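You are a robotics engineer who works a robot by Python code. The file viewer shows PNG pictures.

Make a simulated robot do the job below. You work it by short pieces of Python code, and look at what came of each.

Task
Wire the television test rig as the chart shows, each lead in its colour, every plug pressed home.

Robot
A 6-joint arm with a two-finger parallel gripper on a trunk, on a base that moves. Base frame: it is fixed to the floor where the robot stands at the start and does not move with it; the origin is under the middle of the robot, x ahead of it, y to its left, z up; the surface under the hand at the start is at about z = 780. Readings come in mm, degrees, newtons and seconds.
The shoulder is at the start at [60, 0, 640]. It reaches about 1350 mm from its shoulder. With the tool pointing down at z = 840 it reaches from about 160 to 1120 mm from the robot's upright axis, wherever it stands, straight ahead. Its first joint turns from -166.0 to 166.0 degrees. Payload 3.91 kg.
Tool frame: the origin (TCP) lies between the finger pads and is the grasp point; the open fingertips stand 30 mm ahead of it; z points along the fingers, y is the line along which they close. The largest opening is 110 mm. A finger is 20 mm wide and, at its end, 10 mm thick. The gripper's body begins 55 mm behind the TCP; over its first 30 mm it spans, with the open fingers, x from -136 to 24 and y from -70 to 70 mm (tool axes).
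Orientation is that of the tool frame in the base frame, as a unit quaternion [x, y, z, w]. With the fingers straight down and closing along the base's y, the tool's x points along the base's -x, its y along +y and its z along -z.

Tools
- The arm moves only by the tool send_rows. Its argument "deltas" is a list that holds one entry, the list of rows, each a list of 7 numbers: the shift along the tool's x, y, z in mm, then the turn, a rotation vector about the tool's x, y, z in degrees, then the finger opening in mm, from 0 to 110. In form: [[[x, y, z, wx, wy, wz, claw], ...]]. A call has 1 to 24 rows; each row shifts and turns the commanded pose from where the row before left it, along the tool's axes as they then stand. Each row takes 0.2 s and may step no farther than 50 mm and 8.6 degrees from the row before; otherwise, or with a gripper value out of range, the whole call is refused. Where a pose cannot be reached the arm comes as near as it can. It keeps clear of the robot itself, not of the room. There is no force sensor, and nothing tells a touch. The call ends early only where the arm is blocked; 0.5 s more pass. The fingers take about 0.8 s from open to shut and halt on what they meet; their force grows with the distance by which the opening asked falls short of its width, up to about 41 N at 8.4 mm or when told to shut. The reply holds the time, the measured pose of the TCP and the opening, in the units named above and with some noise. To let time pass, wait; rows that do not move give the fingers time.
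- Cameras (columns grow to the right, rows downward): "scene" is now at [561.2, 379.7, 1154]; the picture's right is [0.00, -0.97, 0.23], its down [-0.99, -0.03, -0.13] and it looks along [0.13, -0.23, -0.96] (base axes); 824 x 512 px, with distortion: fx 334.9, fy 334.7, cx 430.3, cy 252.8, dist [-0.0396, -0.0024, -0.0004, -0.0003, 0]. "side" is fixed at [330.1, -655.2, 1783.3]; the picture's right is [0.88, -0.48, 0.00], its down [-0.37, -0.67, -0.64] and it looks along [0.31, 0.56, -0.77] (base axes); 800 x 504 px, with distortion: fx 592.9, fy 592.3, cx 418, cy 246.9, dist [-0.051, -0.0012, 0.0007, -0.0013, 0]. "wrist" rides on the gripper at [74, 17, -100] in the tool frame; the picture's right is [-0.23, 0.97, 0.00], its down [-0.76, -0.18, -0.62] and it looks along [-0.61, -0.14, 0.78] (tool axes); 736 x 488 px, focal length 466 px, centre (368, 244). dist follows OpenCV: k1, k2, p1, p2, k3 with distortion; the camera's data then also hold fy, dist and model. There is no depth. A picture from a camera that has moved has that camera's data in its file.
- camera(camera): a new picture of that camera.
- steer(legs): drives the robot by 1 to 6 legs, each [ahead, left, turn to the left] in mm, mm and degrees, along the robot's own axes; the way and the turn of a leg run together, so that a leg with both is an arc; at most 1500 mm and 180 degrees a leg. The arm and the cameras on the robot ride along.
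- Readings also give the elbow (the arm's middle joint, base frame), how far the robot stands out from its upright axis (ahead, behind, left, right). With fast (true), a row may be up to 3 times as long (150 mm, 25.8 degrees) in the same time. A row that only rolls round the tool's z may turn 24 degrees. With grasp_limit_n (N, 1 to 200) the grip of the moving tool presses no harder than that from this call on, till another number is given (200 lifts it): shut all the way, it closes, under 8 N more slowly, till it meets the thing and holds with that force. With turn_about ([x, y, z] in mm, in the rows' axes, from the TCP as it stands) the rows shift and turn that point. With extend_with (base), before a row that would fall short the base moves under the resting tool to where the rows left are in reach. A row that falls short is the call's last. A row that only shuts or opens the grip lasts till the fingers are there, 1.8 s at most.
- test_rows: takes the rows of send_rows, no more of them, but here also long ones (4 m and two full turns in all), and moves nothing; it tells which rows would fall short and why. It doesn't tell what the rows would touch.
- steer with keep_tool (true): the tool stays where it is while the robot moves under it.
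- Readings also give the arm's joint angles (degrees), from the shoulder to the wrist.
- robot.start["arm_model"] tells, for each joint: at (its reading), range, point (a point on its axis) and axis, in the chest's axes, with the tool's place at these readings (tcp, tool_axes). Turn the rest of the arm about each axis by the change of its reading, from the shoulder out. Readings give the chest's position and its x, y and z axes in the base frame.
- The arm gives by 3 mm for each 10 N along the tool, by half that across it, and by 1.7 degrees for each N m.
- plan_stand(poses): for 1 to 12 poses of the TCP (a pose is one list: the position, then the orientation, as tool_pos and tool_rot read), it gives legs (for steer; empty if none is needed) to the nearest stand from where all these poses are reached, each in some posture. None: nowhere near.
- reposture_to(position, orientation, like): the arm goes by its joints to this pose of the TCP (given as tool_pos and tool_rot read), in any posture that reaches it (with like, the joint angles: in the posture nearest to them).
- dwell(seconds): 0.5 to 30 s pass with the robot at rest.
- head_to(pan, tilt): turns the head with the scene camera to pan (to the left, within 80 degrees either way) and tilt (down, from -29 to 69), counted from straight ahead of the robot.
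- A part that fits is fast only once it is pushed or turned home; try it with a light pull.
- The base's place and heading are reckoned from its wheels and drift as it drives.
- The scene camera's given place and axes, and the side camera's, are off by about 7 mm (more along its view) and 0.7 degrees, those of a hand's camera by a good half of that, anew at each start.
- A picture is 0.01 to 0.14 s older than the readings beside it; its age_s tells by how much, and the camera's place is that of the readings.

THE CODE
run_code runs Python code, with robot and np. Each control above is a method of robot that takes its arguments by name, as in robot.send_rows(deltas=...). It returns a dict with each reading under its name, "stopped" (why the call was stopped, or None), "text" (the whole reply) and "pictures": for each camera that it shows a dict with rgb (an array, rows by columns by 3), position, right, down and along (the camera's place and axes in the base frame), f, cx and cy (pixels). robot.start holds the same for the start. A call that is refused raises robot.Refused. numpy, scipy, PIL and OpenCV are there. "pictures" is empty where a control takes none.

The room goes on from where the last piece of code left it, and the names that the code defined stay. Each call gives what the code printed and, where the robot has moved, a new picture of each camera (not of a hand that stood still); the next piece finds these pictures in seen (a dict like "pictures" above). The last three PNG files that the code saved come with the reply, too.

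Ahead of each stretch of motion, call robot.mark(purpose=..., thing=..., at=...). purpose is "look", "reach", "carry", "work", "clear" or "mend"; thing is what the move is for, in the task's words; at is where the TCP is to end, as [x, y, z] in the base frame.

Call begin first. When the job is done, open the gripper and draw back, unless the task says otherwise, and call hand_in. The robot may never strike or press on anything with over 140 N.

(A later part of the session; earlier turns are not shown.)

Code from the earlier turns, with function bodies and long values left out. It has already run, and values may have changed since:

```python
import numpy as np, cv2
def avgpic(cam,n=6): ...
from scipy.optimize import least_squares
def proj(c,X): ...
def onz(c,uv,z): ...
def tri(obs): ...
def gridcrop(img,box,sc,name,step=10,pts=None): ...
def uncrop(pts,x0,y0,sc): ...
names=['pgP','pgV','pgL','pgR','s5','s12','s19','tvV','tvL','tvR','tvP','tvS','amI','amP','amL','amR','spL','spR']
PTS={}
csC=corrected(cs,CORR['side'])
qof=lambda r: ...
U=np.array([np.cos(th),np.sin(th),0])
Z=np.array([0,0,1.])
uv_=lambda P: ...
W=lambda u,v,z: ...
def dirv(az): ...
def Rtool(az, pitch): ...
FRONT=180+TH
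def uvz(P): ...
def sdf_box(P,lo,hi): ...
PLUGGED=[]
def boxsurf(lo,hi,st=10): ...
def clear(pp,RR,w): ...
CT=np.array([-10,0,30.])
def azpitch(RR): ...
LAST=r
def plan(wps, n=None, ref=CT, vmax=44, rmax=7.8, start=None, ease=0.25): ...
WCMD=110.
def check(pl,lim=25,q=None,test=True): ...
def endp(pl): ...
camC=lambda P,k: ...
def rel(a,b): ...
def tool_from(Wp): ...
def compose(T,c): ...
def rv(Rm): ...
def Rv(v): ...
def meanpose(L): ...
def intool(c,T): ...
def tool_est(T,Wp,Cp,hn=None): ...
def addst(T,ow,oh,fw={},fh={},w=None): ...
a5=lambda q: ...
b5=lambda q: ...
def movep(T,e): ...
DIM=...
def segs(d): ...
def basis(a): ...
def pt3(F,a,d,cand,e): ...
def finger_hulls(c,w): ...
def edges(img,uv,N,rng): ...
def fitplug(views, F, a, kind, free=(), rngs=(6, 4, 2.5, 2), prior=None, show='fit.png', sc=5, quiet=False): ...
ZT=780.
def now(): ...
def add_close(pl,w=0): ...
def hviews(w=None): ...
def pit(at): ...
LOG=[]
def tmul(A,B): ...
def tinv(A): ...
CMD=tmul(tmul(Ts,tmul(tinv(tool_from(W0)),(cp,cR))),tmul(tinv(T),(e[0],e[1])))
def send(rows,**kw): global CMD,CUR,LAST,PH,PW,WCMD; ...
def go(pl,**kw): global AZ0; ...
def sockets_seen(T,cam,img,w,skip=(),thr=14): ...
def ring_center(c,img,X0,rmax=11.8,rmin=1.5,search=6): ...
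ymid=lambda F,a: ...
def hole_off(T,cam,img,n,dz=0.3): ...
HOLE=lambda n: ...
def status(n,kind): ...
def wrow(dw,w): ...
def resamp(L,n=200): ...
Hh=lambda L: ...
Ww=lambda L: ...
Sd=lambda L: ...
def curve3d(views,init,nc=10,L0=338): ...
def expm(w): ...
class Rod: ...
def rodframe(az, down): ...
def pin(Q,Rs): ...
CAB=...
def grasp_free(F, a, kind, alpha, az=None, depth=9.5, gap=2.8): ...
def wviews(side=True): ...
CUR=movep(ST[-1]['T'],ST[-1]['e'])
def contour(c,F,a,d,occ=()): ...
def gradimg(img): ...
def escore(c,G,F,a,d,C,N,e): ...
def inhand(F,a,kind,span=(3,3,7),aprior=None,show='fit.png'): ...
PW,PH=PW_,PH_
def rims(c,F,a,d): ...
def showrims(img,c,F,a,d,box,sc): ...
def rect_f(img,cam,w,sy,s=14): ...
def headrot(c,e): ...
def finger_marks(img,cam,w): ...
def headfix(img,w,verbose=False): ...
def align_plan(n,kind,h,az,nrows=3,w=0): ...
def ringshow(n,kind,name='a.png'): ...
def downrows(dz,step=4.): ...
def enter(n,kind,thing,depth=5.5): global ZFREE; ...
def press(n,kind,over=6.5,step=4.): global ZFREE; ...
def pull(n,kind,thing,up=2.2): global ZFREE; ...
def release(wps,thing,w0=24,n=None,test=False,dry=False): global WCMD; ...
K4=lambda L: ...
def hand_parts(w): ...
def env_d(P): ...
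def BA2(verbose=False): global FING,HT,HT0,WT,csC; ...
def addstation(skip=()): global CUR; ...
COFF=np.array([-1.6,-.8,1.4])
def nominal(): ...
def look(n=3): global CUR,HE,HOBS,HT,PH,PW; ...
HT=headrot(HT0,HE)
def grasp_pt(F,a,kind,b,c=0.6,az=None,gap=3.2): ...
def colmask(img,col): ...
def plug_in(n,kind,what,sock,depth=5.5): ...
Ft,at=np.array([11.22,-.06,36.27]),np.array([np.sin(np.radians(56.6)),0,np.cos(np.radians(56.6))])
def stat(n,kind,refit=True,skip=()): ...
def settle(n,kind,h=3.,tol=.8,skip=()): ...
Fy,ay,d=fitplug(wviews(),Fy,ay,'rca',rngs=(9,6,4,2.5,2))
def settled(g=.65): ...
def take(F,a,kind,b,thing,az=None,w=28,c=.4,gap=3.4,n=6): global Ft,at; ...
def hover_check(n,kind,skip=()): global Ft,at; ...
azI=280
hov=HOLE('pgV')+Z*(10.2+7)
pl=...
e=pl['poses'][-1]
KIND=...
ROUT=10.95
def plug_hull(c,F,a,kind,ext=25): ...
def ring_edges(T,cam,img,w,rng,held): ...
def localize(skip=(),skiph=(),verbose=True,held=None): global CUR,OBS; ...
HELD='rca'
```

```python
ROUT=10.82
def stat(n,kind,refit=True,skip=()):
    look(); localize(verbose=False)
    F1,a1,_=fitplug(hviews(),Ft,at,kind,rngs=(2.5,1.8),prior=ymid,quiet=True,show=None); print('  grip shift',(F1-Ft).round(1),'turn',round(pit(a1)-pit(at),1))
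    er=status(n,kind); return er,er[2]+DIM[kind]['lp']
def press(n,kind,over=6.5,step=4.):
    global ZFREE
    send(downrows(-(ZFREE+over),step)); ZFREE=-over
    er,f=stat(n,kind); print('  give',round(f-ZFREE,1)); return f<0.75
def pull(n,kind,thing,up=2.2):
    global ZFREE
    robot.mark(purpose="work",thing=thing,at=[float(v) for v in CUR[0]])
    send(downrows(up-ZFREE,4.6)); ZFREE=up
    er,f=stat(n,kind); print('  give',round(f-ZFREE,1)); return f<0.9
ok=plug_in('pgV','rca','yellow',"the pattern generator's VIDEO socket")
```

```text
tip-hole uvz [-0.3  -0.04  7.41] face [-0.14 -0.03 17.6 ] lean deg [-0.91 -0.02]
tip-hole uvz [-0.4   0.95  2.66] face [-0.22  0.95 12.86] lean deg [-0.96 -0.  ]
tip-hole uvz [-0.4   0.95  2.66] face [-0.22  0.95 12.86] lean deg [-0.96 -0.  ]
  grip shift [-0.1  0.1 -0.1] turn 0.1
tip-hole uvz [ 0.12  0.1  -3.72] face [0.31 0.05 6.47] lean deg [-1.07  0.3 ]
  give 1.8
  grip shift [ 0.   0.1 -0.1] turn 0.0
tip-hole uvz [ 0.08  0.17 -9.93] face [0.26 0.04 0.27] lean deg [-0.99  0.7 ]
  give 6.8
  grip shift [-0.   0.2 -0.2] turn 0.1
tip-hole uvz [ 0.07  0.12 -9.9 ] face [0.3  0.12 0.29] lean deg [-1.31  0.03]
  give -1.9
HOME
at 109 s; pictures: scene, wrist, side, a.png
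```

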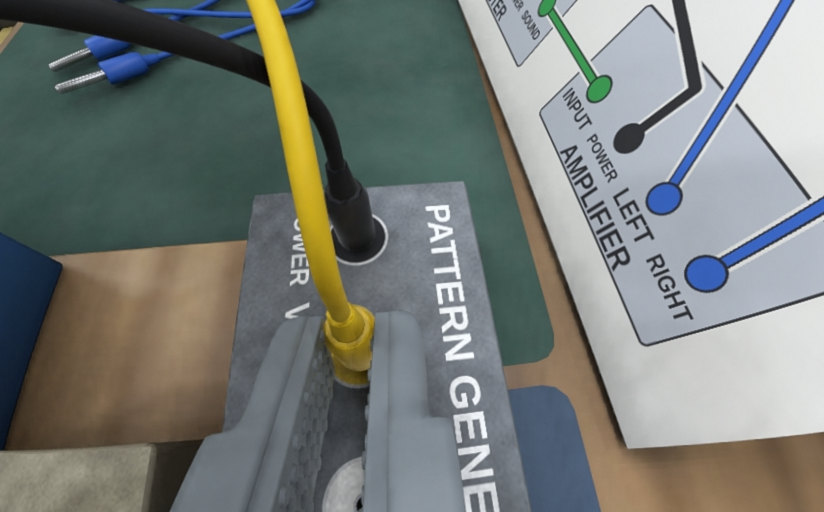

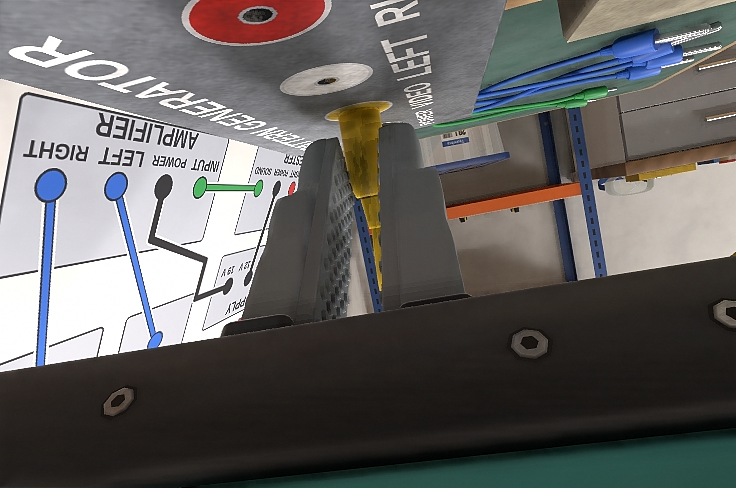

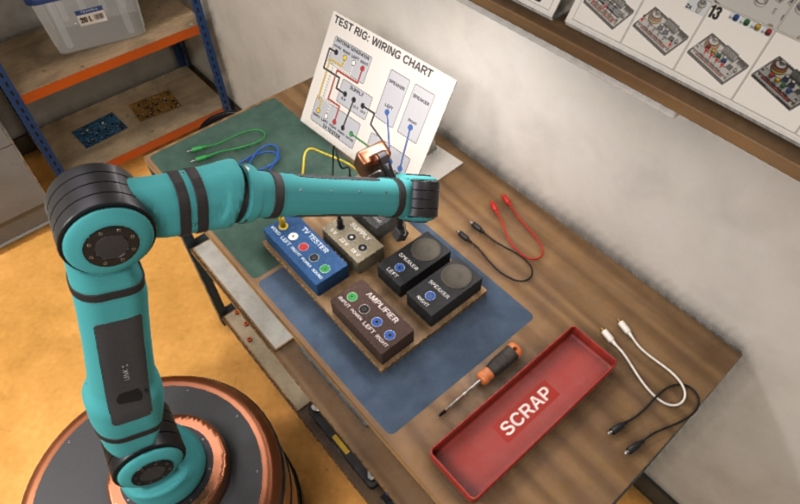

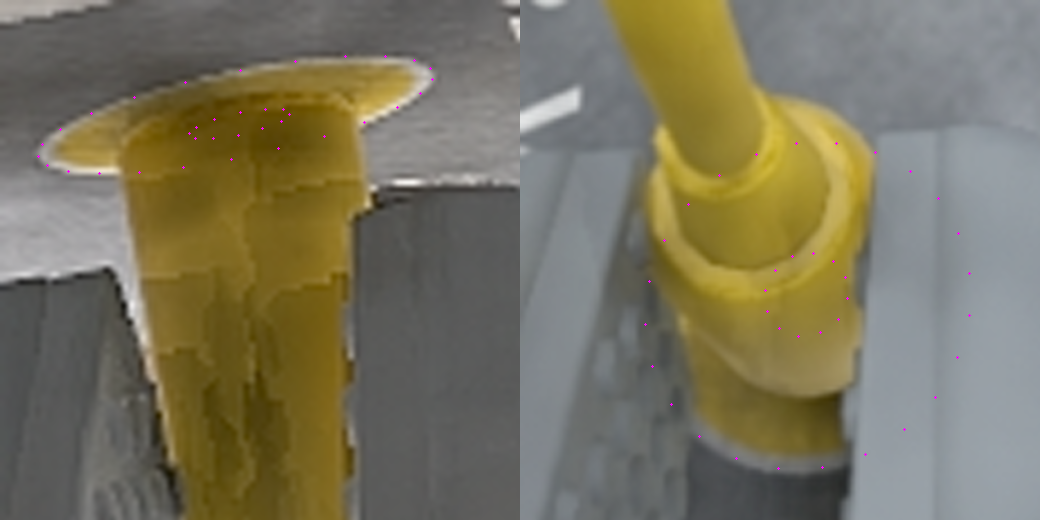

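```python
PLUGGED.append('pgV'); HELD=None
CAB['yellow']=resamp([PTS['tvV']+36*Z,W(528,125,920),W(560,135,975),W(620,125,985),W(680,105,950),W(704,90,905),PTS['pgV']+36*Z],60)
P0=CUR[0]+CUR[1]@CT; h=dirv(280)
Fw1=np.array([991.3,-297.1,787.]); aw1=dirv(87); C=Fw1-aw1*19.5; C[2]=ZT+1; pre=C+Z*45
mid=W(790,-230,925)
pl=release([(P0+h*50+28*Z,278,-53,30),(W(740,-100,930),245,-32,30),(mid,188,-3,30)],"",n=21,dry=True)
e=pl['poses'][-1]; AZ0=188; w_=WCMD; WCMD=30
pl2=plan([(W(880,-440,880),120,25,30),(pre,87,35,30)],start=(e[0],e[1]),n=19); check(pl2,q=pl['q'],test=False); AZ0=280; WCMD=w_
robot.mark(purpose="clear",thing="yellow plug in the pattern generator's VIDEO socket",at=endp(pl))
go(pl)
```

```text
rows 22 max step 34.0 7.2 qmin [  -3.    4.   85.    1.   64. -119.] qmax [  6.  15. 109.  57.  81. -13.] dq [2. 2. 2. 5. 3. 8.] OK
  near: {('finger', 'plug_pgV'): (np.float64(3.2), 0), ('finger', 'pg'): (np.float64(6.8), 0), ('wcam', 'sl'): (np.float64(8.4), 1), ('finger', 'cab_yellow'): (np.float64(11.4), 0), ('wcam', 'su'): (np.float64(14.3), 0)}
rows 19 max step 25.6 7.5 qmin [  5.  15.  41.  -0.  78. -12.] qmax [ 26.  49.  84.  33. 111.  70.] dq [2. 3. 4. 4. 4. 6.] OK
  near: {}
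t 113.8 pos [808.32 -61.02 959.23] err [-0.91 -0.33  4.8 ] vs cmd [-0.66 -0.12  2.17] rot err [ 0.07 -0.47 -0.27] w 29.8 q [  4.9  13.7  85.    0.8  77.6 -12.8]
at 114 s; pictures: scene, wrist, side
```

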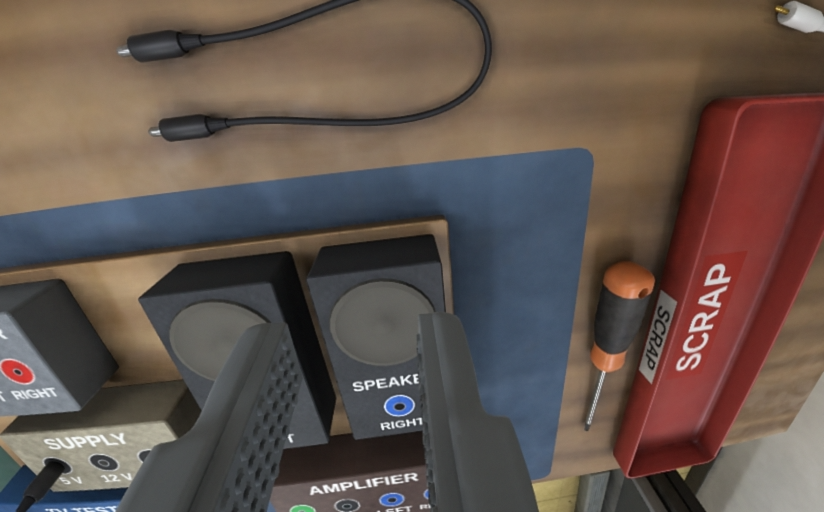

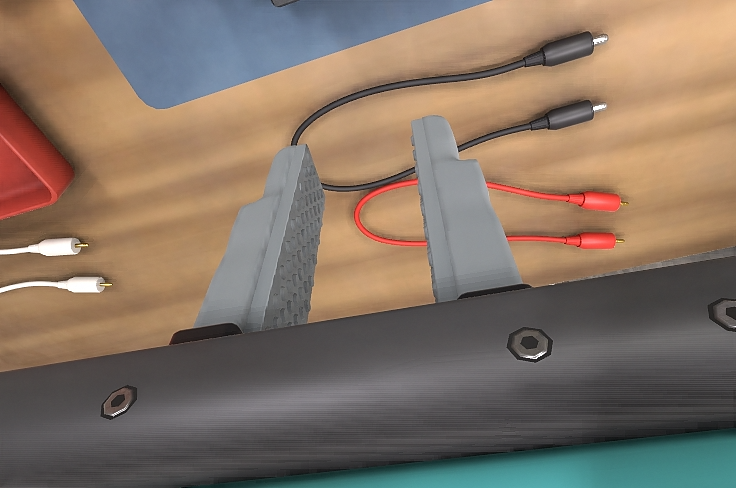

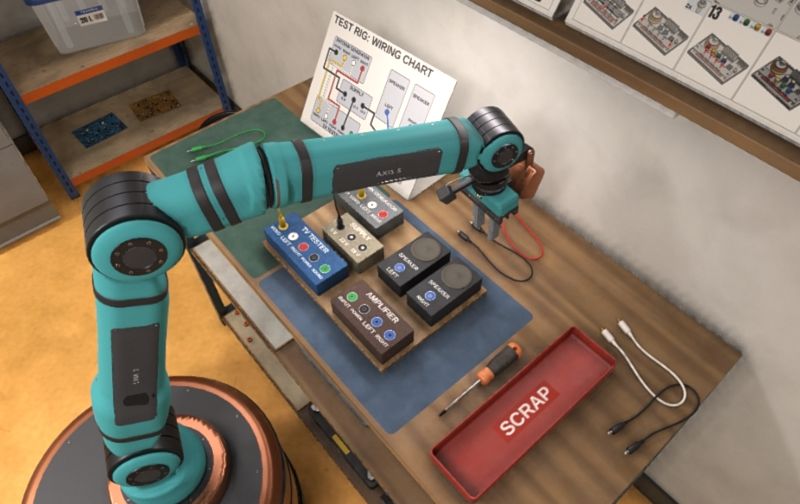

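```python
Fr2=onz(compose(CUR,WT),[(620,203),(583,200)],786.5); Fr1=onz(compose(CUR,WT),[(615,241),(580,240)],786.5); print(uvz(Fr2),uvz(Fr1))
pl=plan([(W(880,-440,880),120,25,30),(pre,87,35,30)],start=nominal(),n=19); check(pl,test=False)
robot.mark(purpose="reach",thing="white lead, first plug",at=endp(pl))
go(pl)
def report(F,a): print('plug uvz',uv_(F),'heading',np.degrees(np.arctan2(a[1],a[0])).round(1)%360,'up',np.degrees(np.arcsin(a[2])).round(1))
Fw1,aw1,d=fitplug(wviews(),Fw1,aw1,'rca',rngs=(9,6,4,2.5,2)); report(Fw1,aw1)
```

```text
[[ 953.28  -93.9   786.5 ]
 [ 942.2  -119.12  786.5 ]] [[ 990.64  -96.16  786.5 ]
 [ 981.11 -121.76  786.5 ]]
rows 19 max step 25.7 7.5 qmin [  5.  15.  41.  -0.  78. -12.] qmax [ 26.  49.  84.  33. 111.  70.] dq [2. 3. 4. 4. 4. 6.] OK
  near: {}
t 118.7 pos [ 990.44 -327.6   855.99] err [ 0.63 -2.02 -0.32] vs cmd [-0.97 -2.82  1.08] rot err [ 0.28 -0.16 -0.13] w 29.8 q [ 25.7  47.7  44.4  32.9 100.7  69.7]
fit F [ 991.7  -298.1   786.15] axis [0.05 1.   0.05] n [105, 149] med res px 0.46 {}
plug uvz [ 907.05 -499.58  786.15] heading 87.3 up 2.8
at 119 s; pictures: scene, wrist, side, fit.png
```

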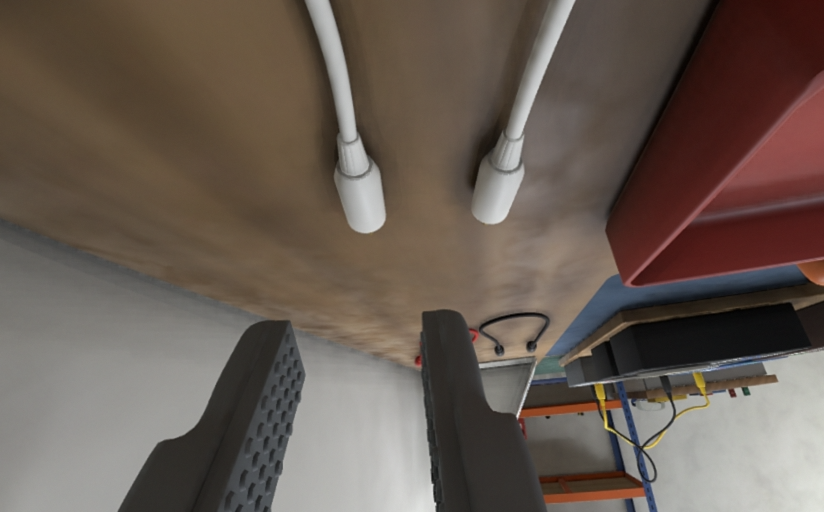

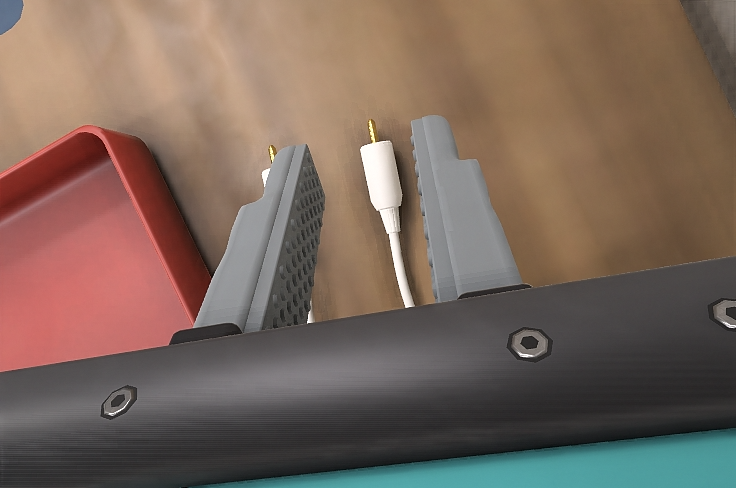

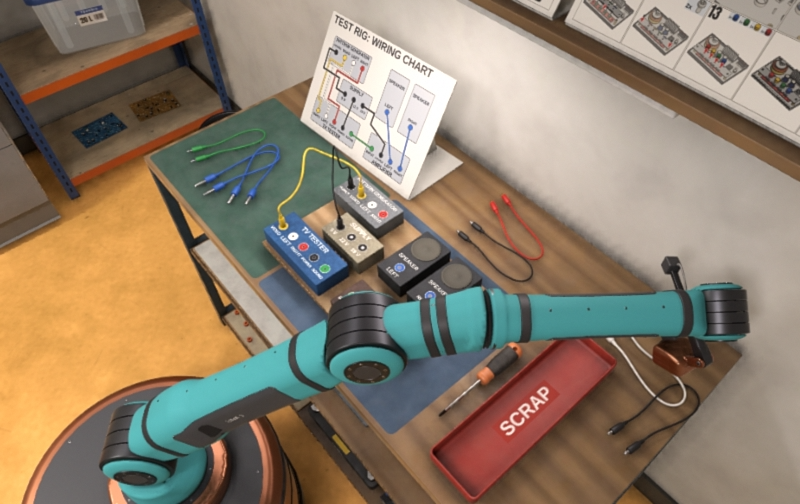

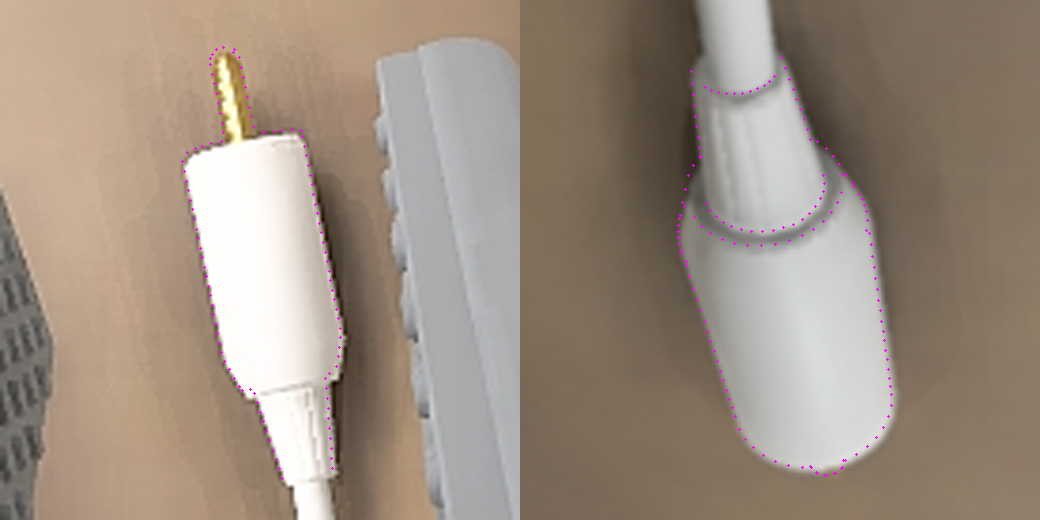

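```python
def take(F,a,kind,b,thing,az=None,w=27,c=.7,gap=3.2,n=5,zsurf=None,h1=4.):
    global Ft,at,HELD
    def gp(F,a):
        C,az_,Ft0,at0=grasp_pt(F,a,kind,b,az=az,c=c,gap=gap); return C,az_,Ft0
    C,az_,Ft0=gp(F,a)
    pl=plan([(C+Z*h1,az_,b,w)],n=n,start=settled(.3)); check(pl,test=False,lim=12)
    robot.mark(purpose="reach",thing=thing,at=[float(v) for v in pl['poses'][-1][0]-Z*h1]); go(pl)
    F2,a2,_=fitplug(wviews(),F,a,kind,rngs=(10,7,4,2.5,2),show='fit2.png',quiet=True,prior=lambda F_,a_:(a_-a)/.01)
    print('seen shift',F2-F)
    if np.linalg.norm(F2-F)>6: print('plug moved, not closing'); return F2,a2
    C,az_,Ft0=gp(F2,a2); d=C-(CUR[0]+CUR[1]@CT); print('last step',d)
    send([wrow(d,w),[0,0,0,0,0,0,0]]); look(); HELD=kind
    al=np.radians(90-b)+np.arcsin(a[2]); at0=np.array([np.sin(al),0,np.cos(al)])
    Ft,at=inhand(Ft0,at0,kind,span=(3.5,3,6)); n_=np.array([at[2],0,-at[0]]); print('w',LAST['width'],'corner gap',round((Ft-np.array([10,0,30]))@at,1),'depth',round((Ft-CT)@n_,1))
take(Fw1,aw1,'rca',35.5,"white lead, first plug")
```

```text
rows 5 max step 11.1 0.1 qmin [26. 49. 44. 33. 98. 67.] qmax [ 26.  49.  48.  33. 101.  70.] dq [0. 0. 1. 0. 1. 1.] OK
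  near: {('finger', 'table'): (np.float64(3.8), 4)}
t 120.1 pos [ 989.97 -326.06  813.21] err [-0.36  0.74 -0.79] vs cmd [-1.41 -1.27  0.39] rot err [-0.09  0.03  0.09] w 26.6 q [25.7 47.9 48.6 32.6 97.3 67. ]
seen shift [-0.53 -0.28  1.  ]
last step [-0.06 -0.96 -2.32]
grid [ 8.87  0.   36.22] 57.8 1.53 refined [ 8.93 -0.15 36.29] 57.8 yaw 0.0
w 10.6 corner gap 2.5 depth 4.8
at 121 s; pictures: scene, wrist, side, fit2.png, fit.png
```

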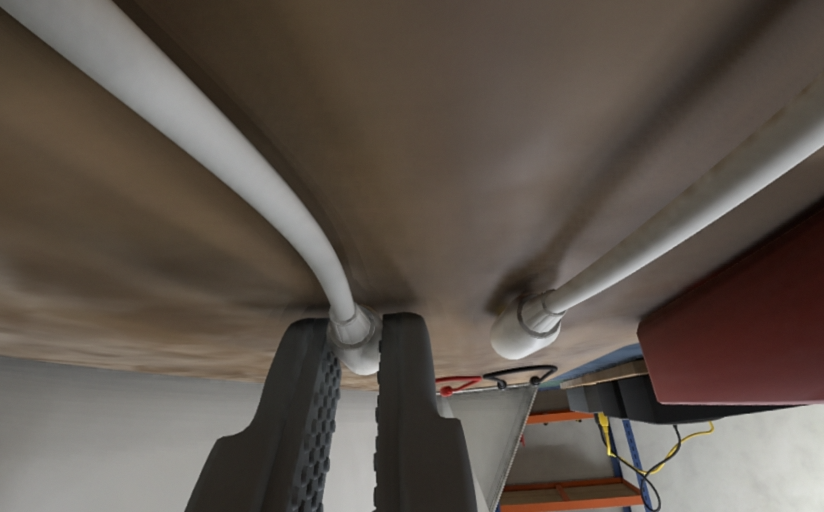

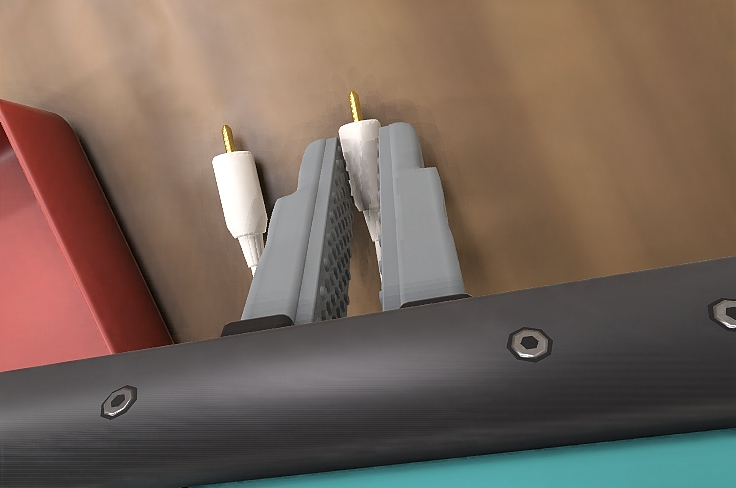

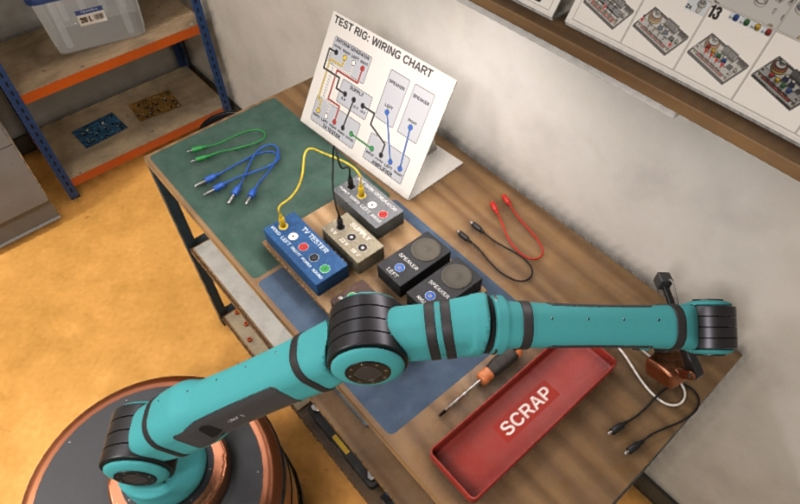

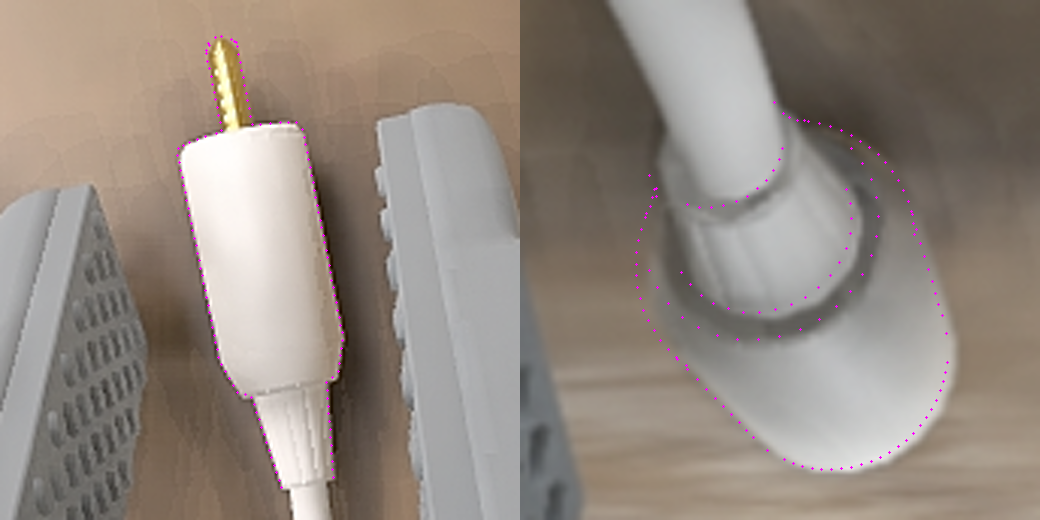

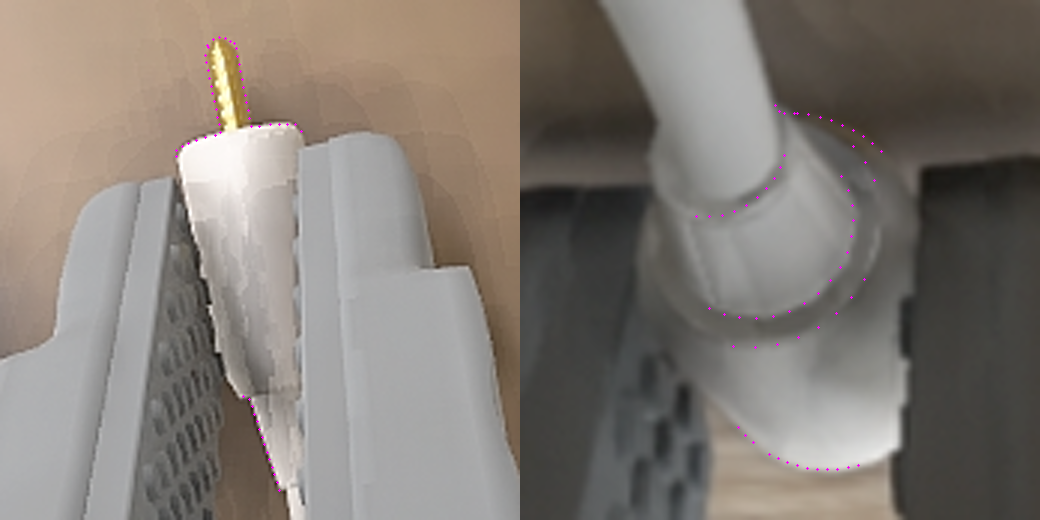

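```python
N_=lambda *a:np.array(a,float)
pl=plan([(N_(987,-320,835),89,17,0),(N_(962,-385,925),100,-22,0),(N_(920,-420,1025),120,-48,0),(N_(875,-425,1100),140,-56,0)],ref=Ft,n=24,start=nominal()); check(pl,test=False,lim=40)
```

```text
rows 24 max step 25.0 6.2 qmin [ 18.  13.  43. -37.  36.  28.] qmax [26. 49. 78. 32. 98. 69.] dq [1. 3. 4. 6. 6. 5.] OK
  near: {('finger', 'table'): (np.float64(3.7), 0), ('head', 'table'): (np.float64(15.5), 0), ('body', 'tray'): (np.float64(36.6), 0)}
at 121 s; pictures: none, as the robot has not moved
```

```python
def go(pl,nl=3,**kw):
    global AZ0
    rows=pl['rows']
    for i in range(0,len(rows),24):
        send(rows[i:i+24],**kw)
        if LAST['stopped']: break
    AZ0=pl['az']; look(nl); e=pl['poses'][-1]
    print('t',LAST['t'],'pos',CUR[0],'err',CUR[0]-e[0],'vs cmd',CUR[0]-CMD[0],'rot err',rv(CUR[1]@e[1].T),'w',LAST['width'],'q',qof(LAST))
robot.mark(purpose="carry",thing="white lead, lifted out of the black one",at=endp(pl))
go(pl,1)
```

```text
t 126.2 pos [ 854.52 -409.33 1126.7 ] err [-1.36 -0.57 -1.  ] vs cmd [-2.96 -1.37  0.4 ] rot err [ 0.26 -0.    0.1 ] w 10.6 q [ 24.4  12.8  78.2 -22.   36.   27.1]
at 127 s; pictures: scene, wrist, side
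```

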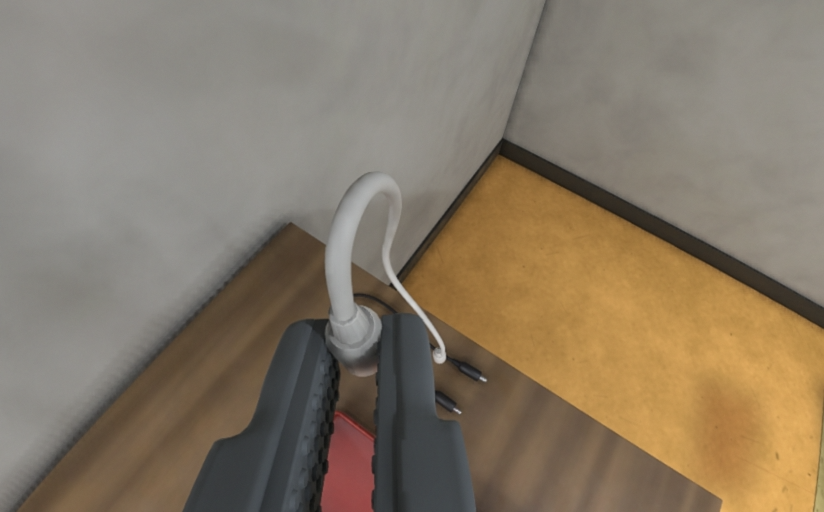

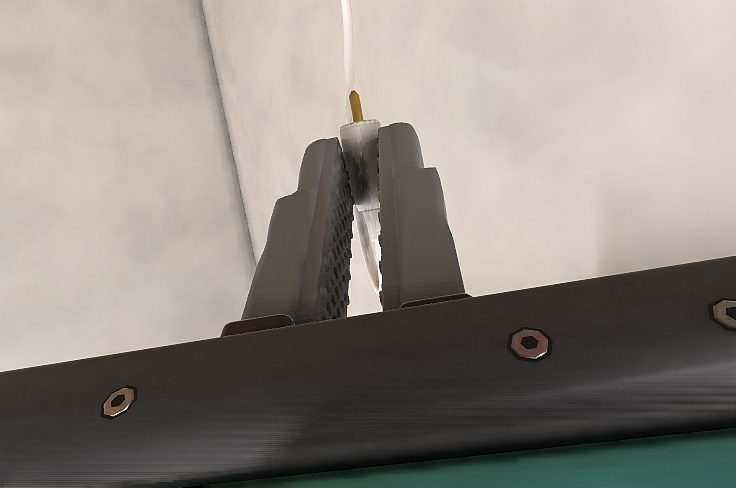

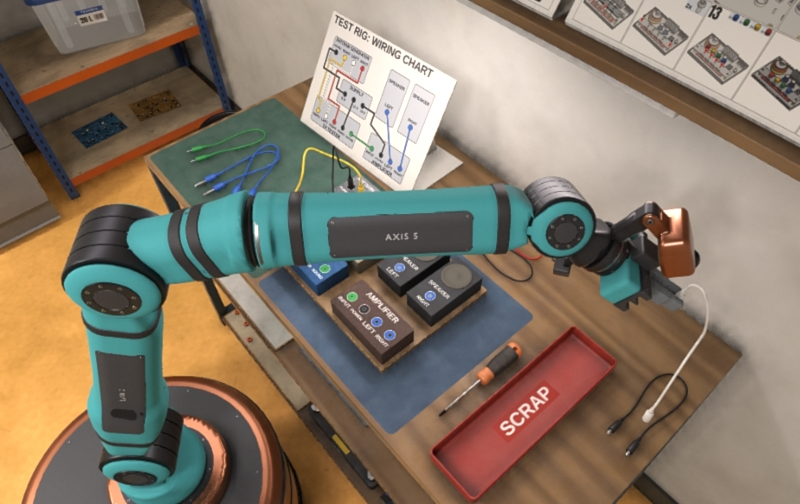

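```python
X,e_=tri([(compose(CUR,HT),(439.5,355)),(csC,(648,416))]); print(uv_(X),e_,'held',uv_(CUR[0]+CUR[1]@Ft))
pl=plan([(W(700,-500,1132),158,-57,0),(W(500,-225,1132),FRONT,-57,0)],ref=Ft,n=20,start=nominal()); check(pl,test=False,lim=45)
robot.mark(purpose="carry",thing="white lead to the TV tester's LEFT socket",at=endp(pl))
go(pl,1)
```

```text
[ 754.69 -656.58  831.7 ] [[-0.0, 0.2], [0.1, 0.0]] held [ 764.93 -599.29 1098.93]
rows 20 max step 29.9 4.2 qmin [ 24. -26.  78. -22.  32. -55.] qmax [ 29.  13. 113.  43.  53.  27.] dq [0. 3. 3. 7. 2. 9.] OK
  near: {}
t 132.6 pos [ 511.14 -119.28 1158.48] err [ 0.09  1.   -0.77] vs cmd [-1.51  0.2   0.63] rot err [ 0.1  -0.12 -0.12] w 10.6 q [ 28.8 -26.4 113.1  43.6  52.9 -55. ]
at 133 s; pictures: scene, wrist, side
```

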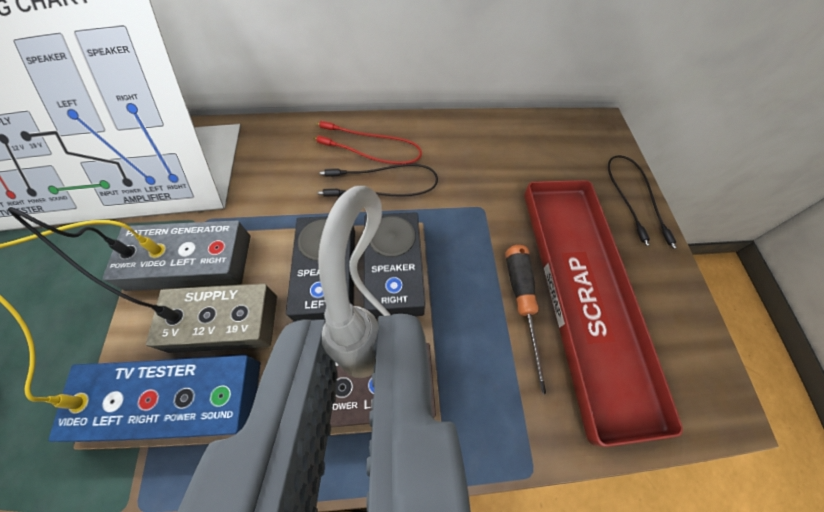

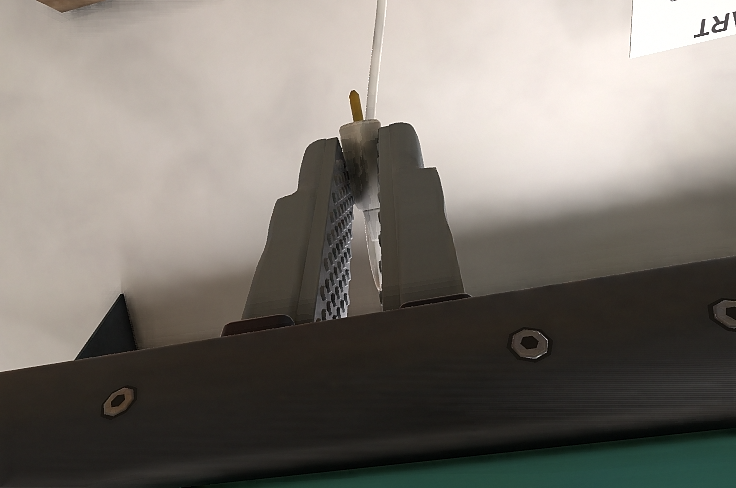

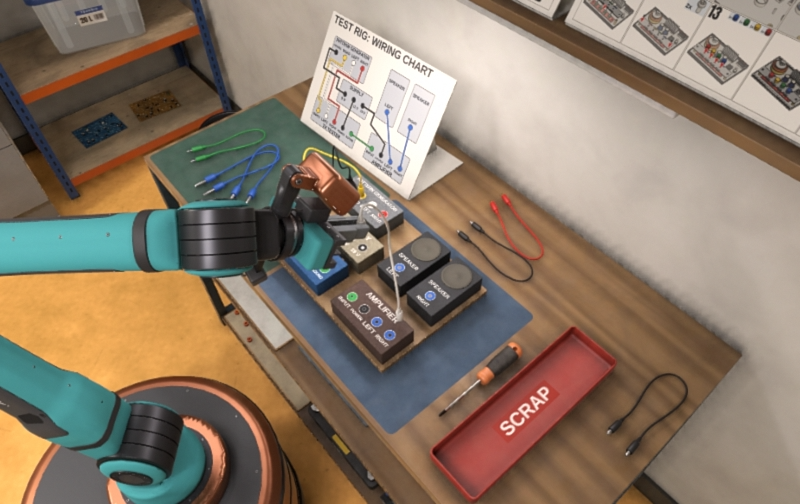

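```python
print(uvz(onz(csC,[(399,318)],860)))
hov=HOLE('tvL')+Z*(10.2+7)
pl=plan([(W(491,-208,1098),FRONT,-57,0),(W(500,-140,1070),FRONT,-57,0),(W(510,-65,1023),FRONT,-57,0),(W(518,5,960),FRONT,-57,0),(W(524,64,892),FRONT,-57,0),(hov,FRONT,pit(at),0)],ref=Ft,n=22,start=nominal()); check(pl,test=False)
go(pl); hover_check('tvL','rca')
```

```text
[[ 551.98 -236.69  860.  ]]
rows 22 max step 25.9 0.3 qmin [-32. -34. 113. -66.  19. -56.] qmax [ 29. -26. 143.  44.  53.  76.] dq [ 5.  1.  2. 11.  3. 12.] OK
  near: {('finger', 'plug_tvV'): (np.float64(18.1), 21), ('finger', 'tv'): (np.float64(19.8), 21), ('finger', 'cab_yellow'): (np.float64(23.9), 21)}
t 138.9 pos [471.   186.98 881.07] err [0.83 0.49 1.32] vs cmd [-0.77 -0.31  2.72] rot err [ 0.43  0.11 -0.2 ] w 10.6 q [-32.1 -27.  143.1 -65.6  18.4  75.9]
grid [ 9.15 -0.15 36.4 ] 57.3 1.49 refined [ 9.24  0.1  36.08] 58.1 yaw 0.4
loc [ 0.04  0.64 -0.45 -0.05 -0.01 -0.04] pts [239, 365] med px 0.27 inl 0.87 bias [-0.05 -0.01] ['pgL', 'pgP', 'pgR', 'pgV', 's12', 's19', 's5', 'spL', 'tvL', 'tvP', 'tvR', 'tvS', 'tvV']
tip-hole uvz [0.69 1.4  7.71] face [ 0.75  1.25 17.91] lean deg [-0.36  0.82]
at 139 s; pictures: scene, wrist, side, fit.png, a.png
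```

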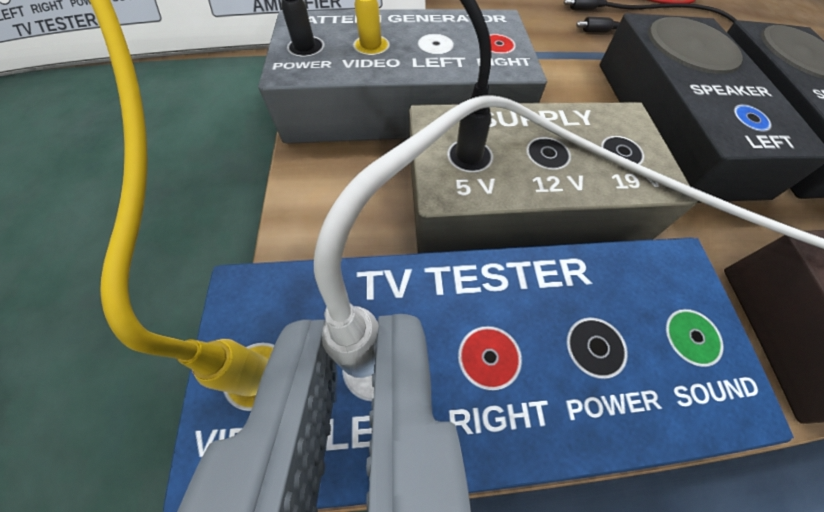

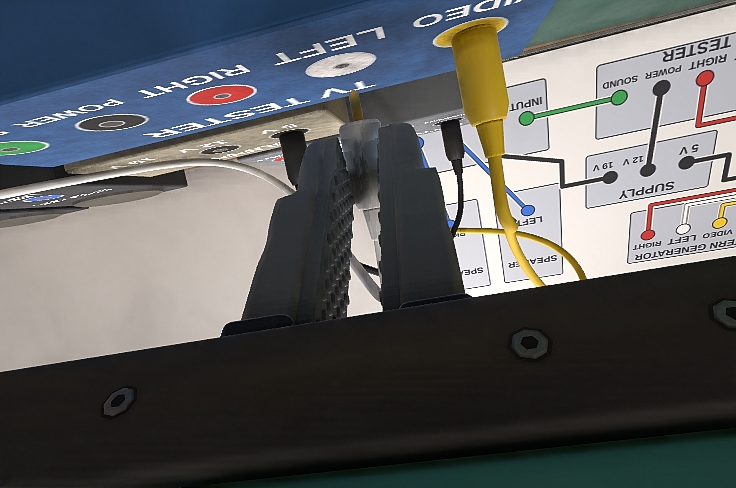

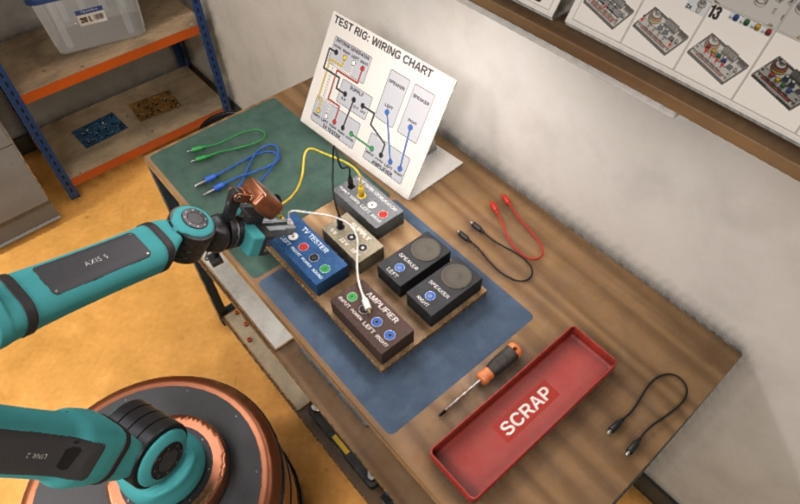

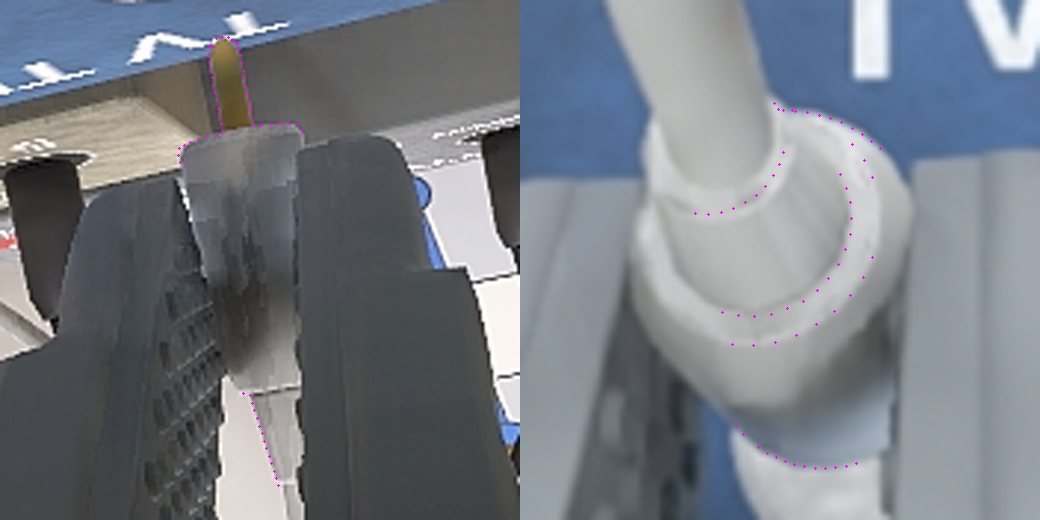

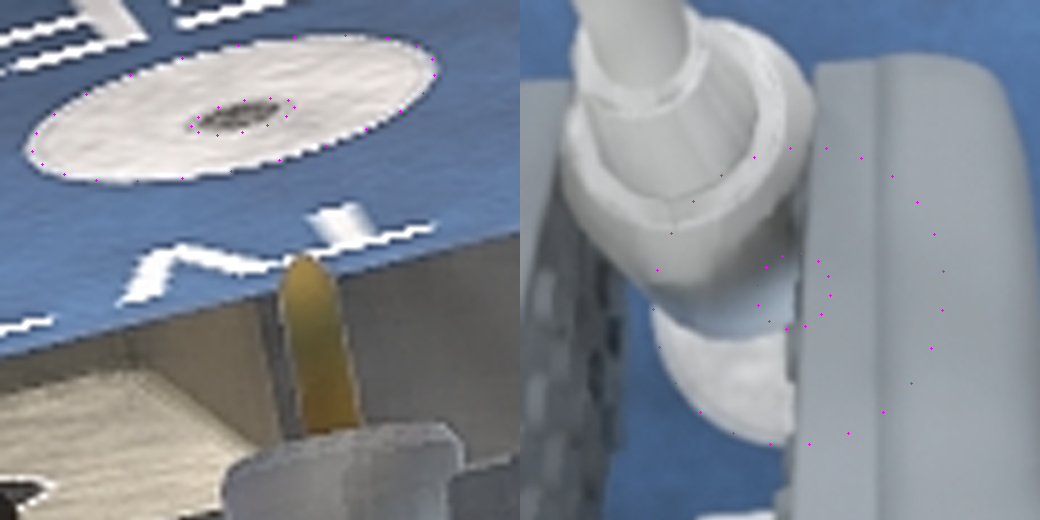

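```python
ok=plug_in('tvL','rca','white',"the TV tester's LEFT socket")
PS=avgpic('side',5); gridcrop(PS['rgb'],(330,260,410,340),7,'b.png',10)
```

```text
tip-hole uvz [0.69 1.4  7.71] face [ 0.75  1.25 17.91] lean deg [-0.36  0.82]
tip-hole uvz [0.1  1.15 2.19] face [ 0.16  1.01 12.39] lean deg [-0.32  0.82]
tip-hole uvz [0.1  1.15 2.19] face [ 0.16  1.01 12.39] lean deg [-0.32  0.82]
  grip shift [0.3 0.1 0.2] turn -0.2
tip-hole uvz [ 0.31 -0.36 -2.9 ] face [ 0.32 -0.48  7.3 ] lean deg [-0.07  0.67]
  give 2.6
  grip shift [-0.   0.2 -0. ] turn -0.1
tip-hole uvz [  0.31  -0.27 -10.14] face [ 0.18 -0.38  0.06] lean deg [0.74 0.6 ]
  give 6.6
  grip shift [0. 0. 0.] turn -0.1
tip-hole uvz [  0.14  -0.26 -10.06] face [ 0.23 -0.34  0.13] lean deg [-0.47  0.49]
  give -2.1
HOME
at 143 s; pictures: scene, wrist, side, a.png, b.png
```

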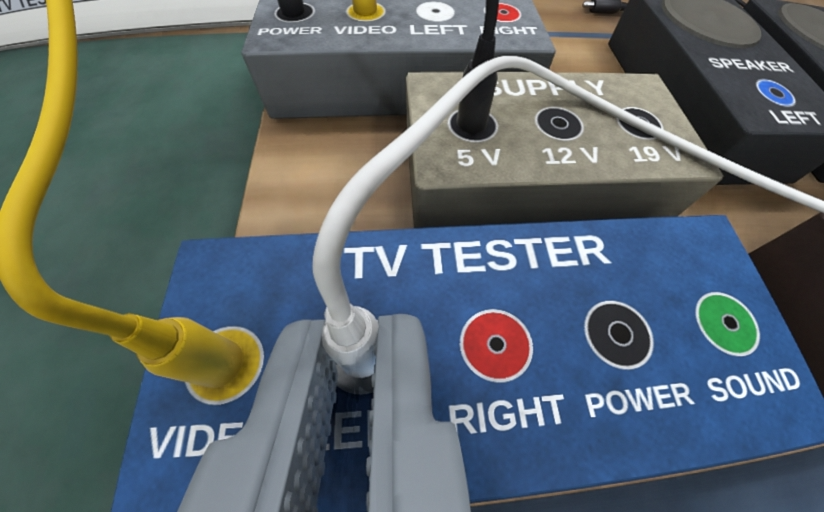

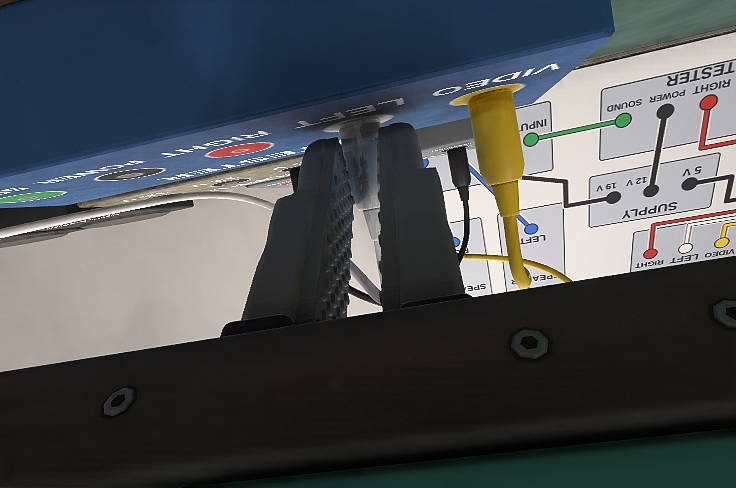

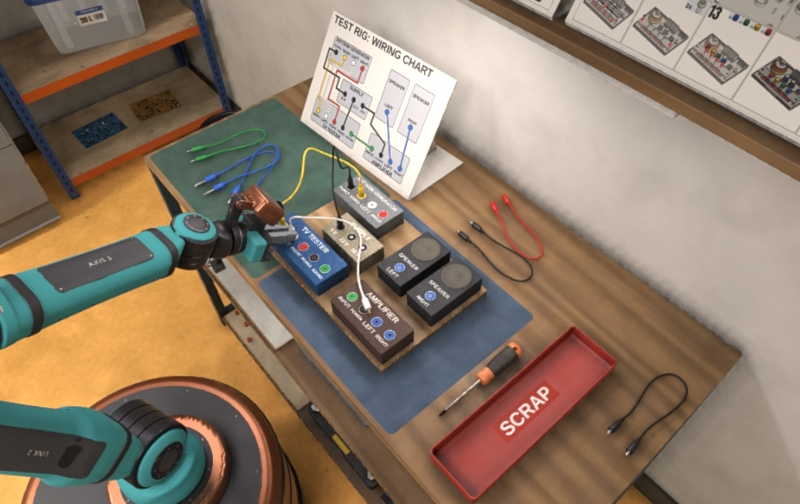

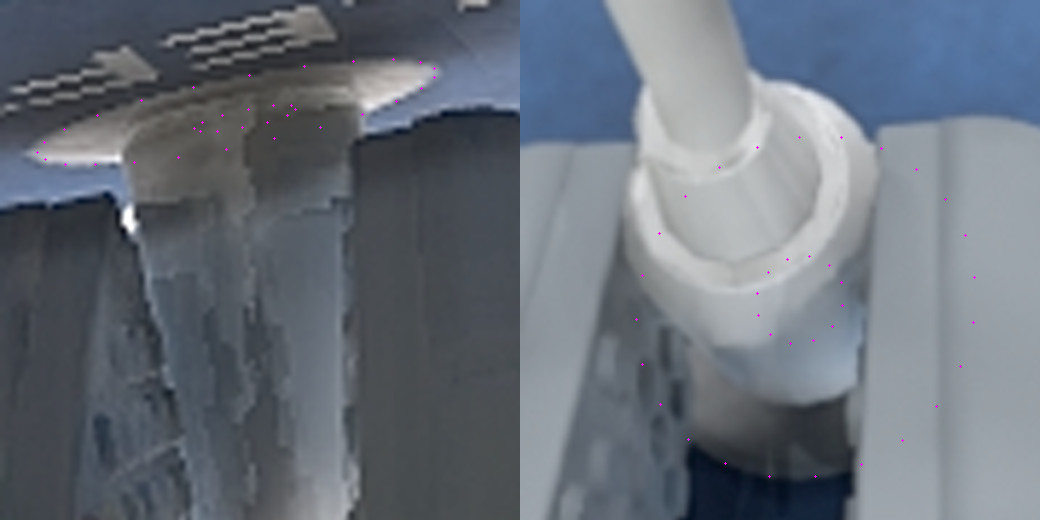

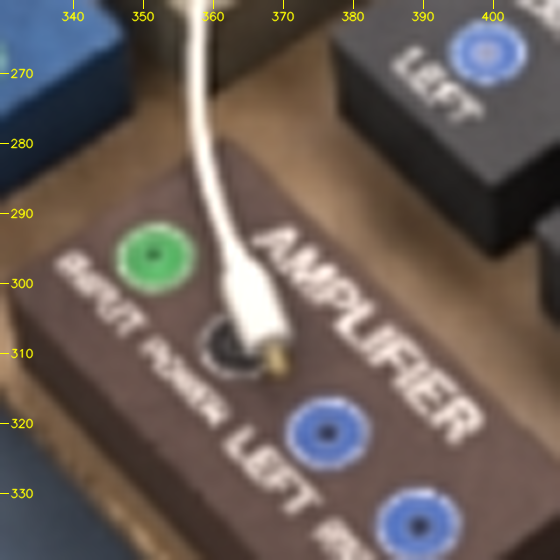

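```python
PLUGGED.append('tvL'); HELD=None
def sideplug(face_px,rear_px,kind,z):
    Pq=onz(csC,[face_px,rear_px],z); a_=(Pq[0]-Pq[1])/np.linalg.norm(Pq[0]-Pq[1])
    F,a,_=fitplug([(csC,PS['rgb'],[])],Pq[0],a_,kind,rngs=(2,2),prior=lambda F,a:[(F[2]-z)/.1,a[2]/.005],show=None,quiet=True); report(F,a); return F,a
Fp,ap=sideplug(*uncrop([(269,338),(232,245)],330,260,7),'rca',842)
CAB['white']=resamp([PTS['tvL']+36*Z,W(540,82,897),W(575,50,895),W(590,5,870),W(580,-40,850),W(565,-90,842),Fp-36*ap],60)
AZ0=270; C,az,Ft0,at0=grasp_pt(Fp,ap,'rca',36,az=272); AZ0=FRONT
Rm=Rtool(az,36); print({k:round(v,1) for k,v in clear(C-Rm@CT,Rm,30).items() if v<25})
P0=CUR[0]+CUR[1]@CT
pl=release([(P0-42*U+27*Z,FRONT,-54,24),(W(470,0,935),205,-36,30),(W(503,-115,935),245,5,30),(C+Z*42,az,36,30)],"",n=23,dry=True,w0=22)
robot.mark(purpose="reach",thing="white lead, second plug",at=endp(pl))
go(pl); localize()
Fp,ap,d=fitplug(wviews(),Fp,ap,'rca',rngs=(9,6,4,2.5,2)); report(Fp,ap)
```

```text
plug uvz [ 528.62 -171.11  842.  ] heading 261.6 up 0.0
{('finger', 'am'): np.float64(0.6), ('finger', 'cab_white'): np.float64(12.6), ('head', 'su'): np.float64(14.3), ('head', 'tv'): np.float64(10.4), ('head', 'cab_white'): np.float64(1.8), ('bracket', 'cab_white'): np.float64(16.2)}
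rows 24 max step 36.7 7.5 qmin [-35. -34. 113. -72.  18. -71.] qmax [  2.  -7. 144.  16.  83.  83.] dq [ 9.  3.  4. 25.  9. 30.] OK
  near: {('finger', 'plug_tvL'): (np.float64(1.9), 2), ('finger', 'tv'): (np.float64(2.9), 0), ('finger', 'plug_tvV'): (np.float64(6.3), 2), ('finger', 'cab_white'): (np.float64(12.9), 1), ('finger', 'cab_yellow'): (np.float64(16.6), 2)}
t 148.2 pos [554.64 -27.85 911.07] err [-0.2  -0.23  2.82] vs cmd [-1.41  0.36  1.93] rot err [ 0.3  -0.06 -0.15] w 30.0 q [-10.5  -7.4 118.5 -36.2  77.7 -70.4]
loc [-0.07 -0.11  0.63  0.05  0.08 -0.04] pts [121, 180] med px 0.29 inl 0.85 bias [-0.29 -0.07] ['amI', 'amL', 'amP', 'amR', 'spL', 'spR']
fit F [552.82 -57.65 840.95] axis [-0.14 -0.99 -0.01] n [106, 140] med res px 0.2 {}
plug uvz [ 528.41 -172.39  840.95] heading 262.1 up -0.4
at 148 s; pictures: scene, wrist, side, fit.png
```

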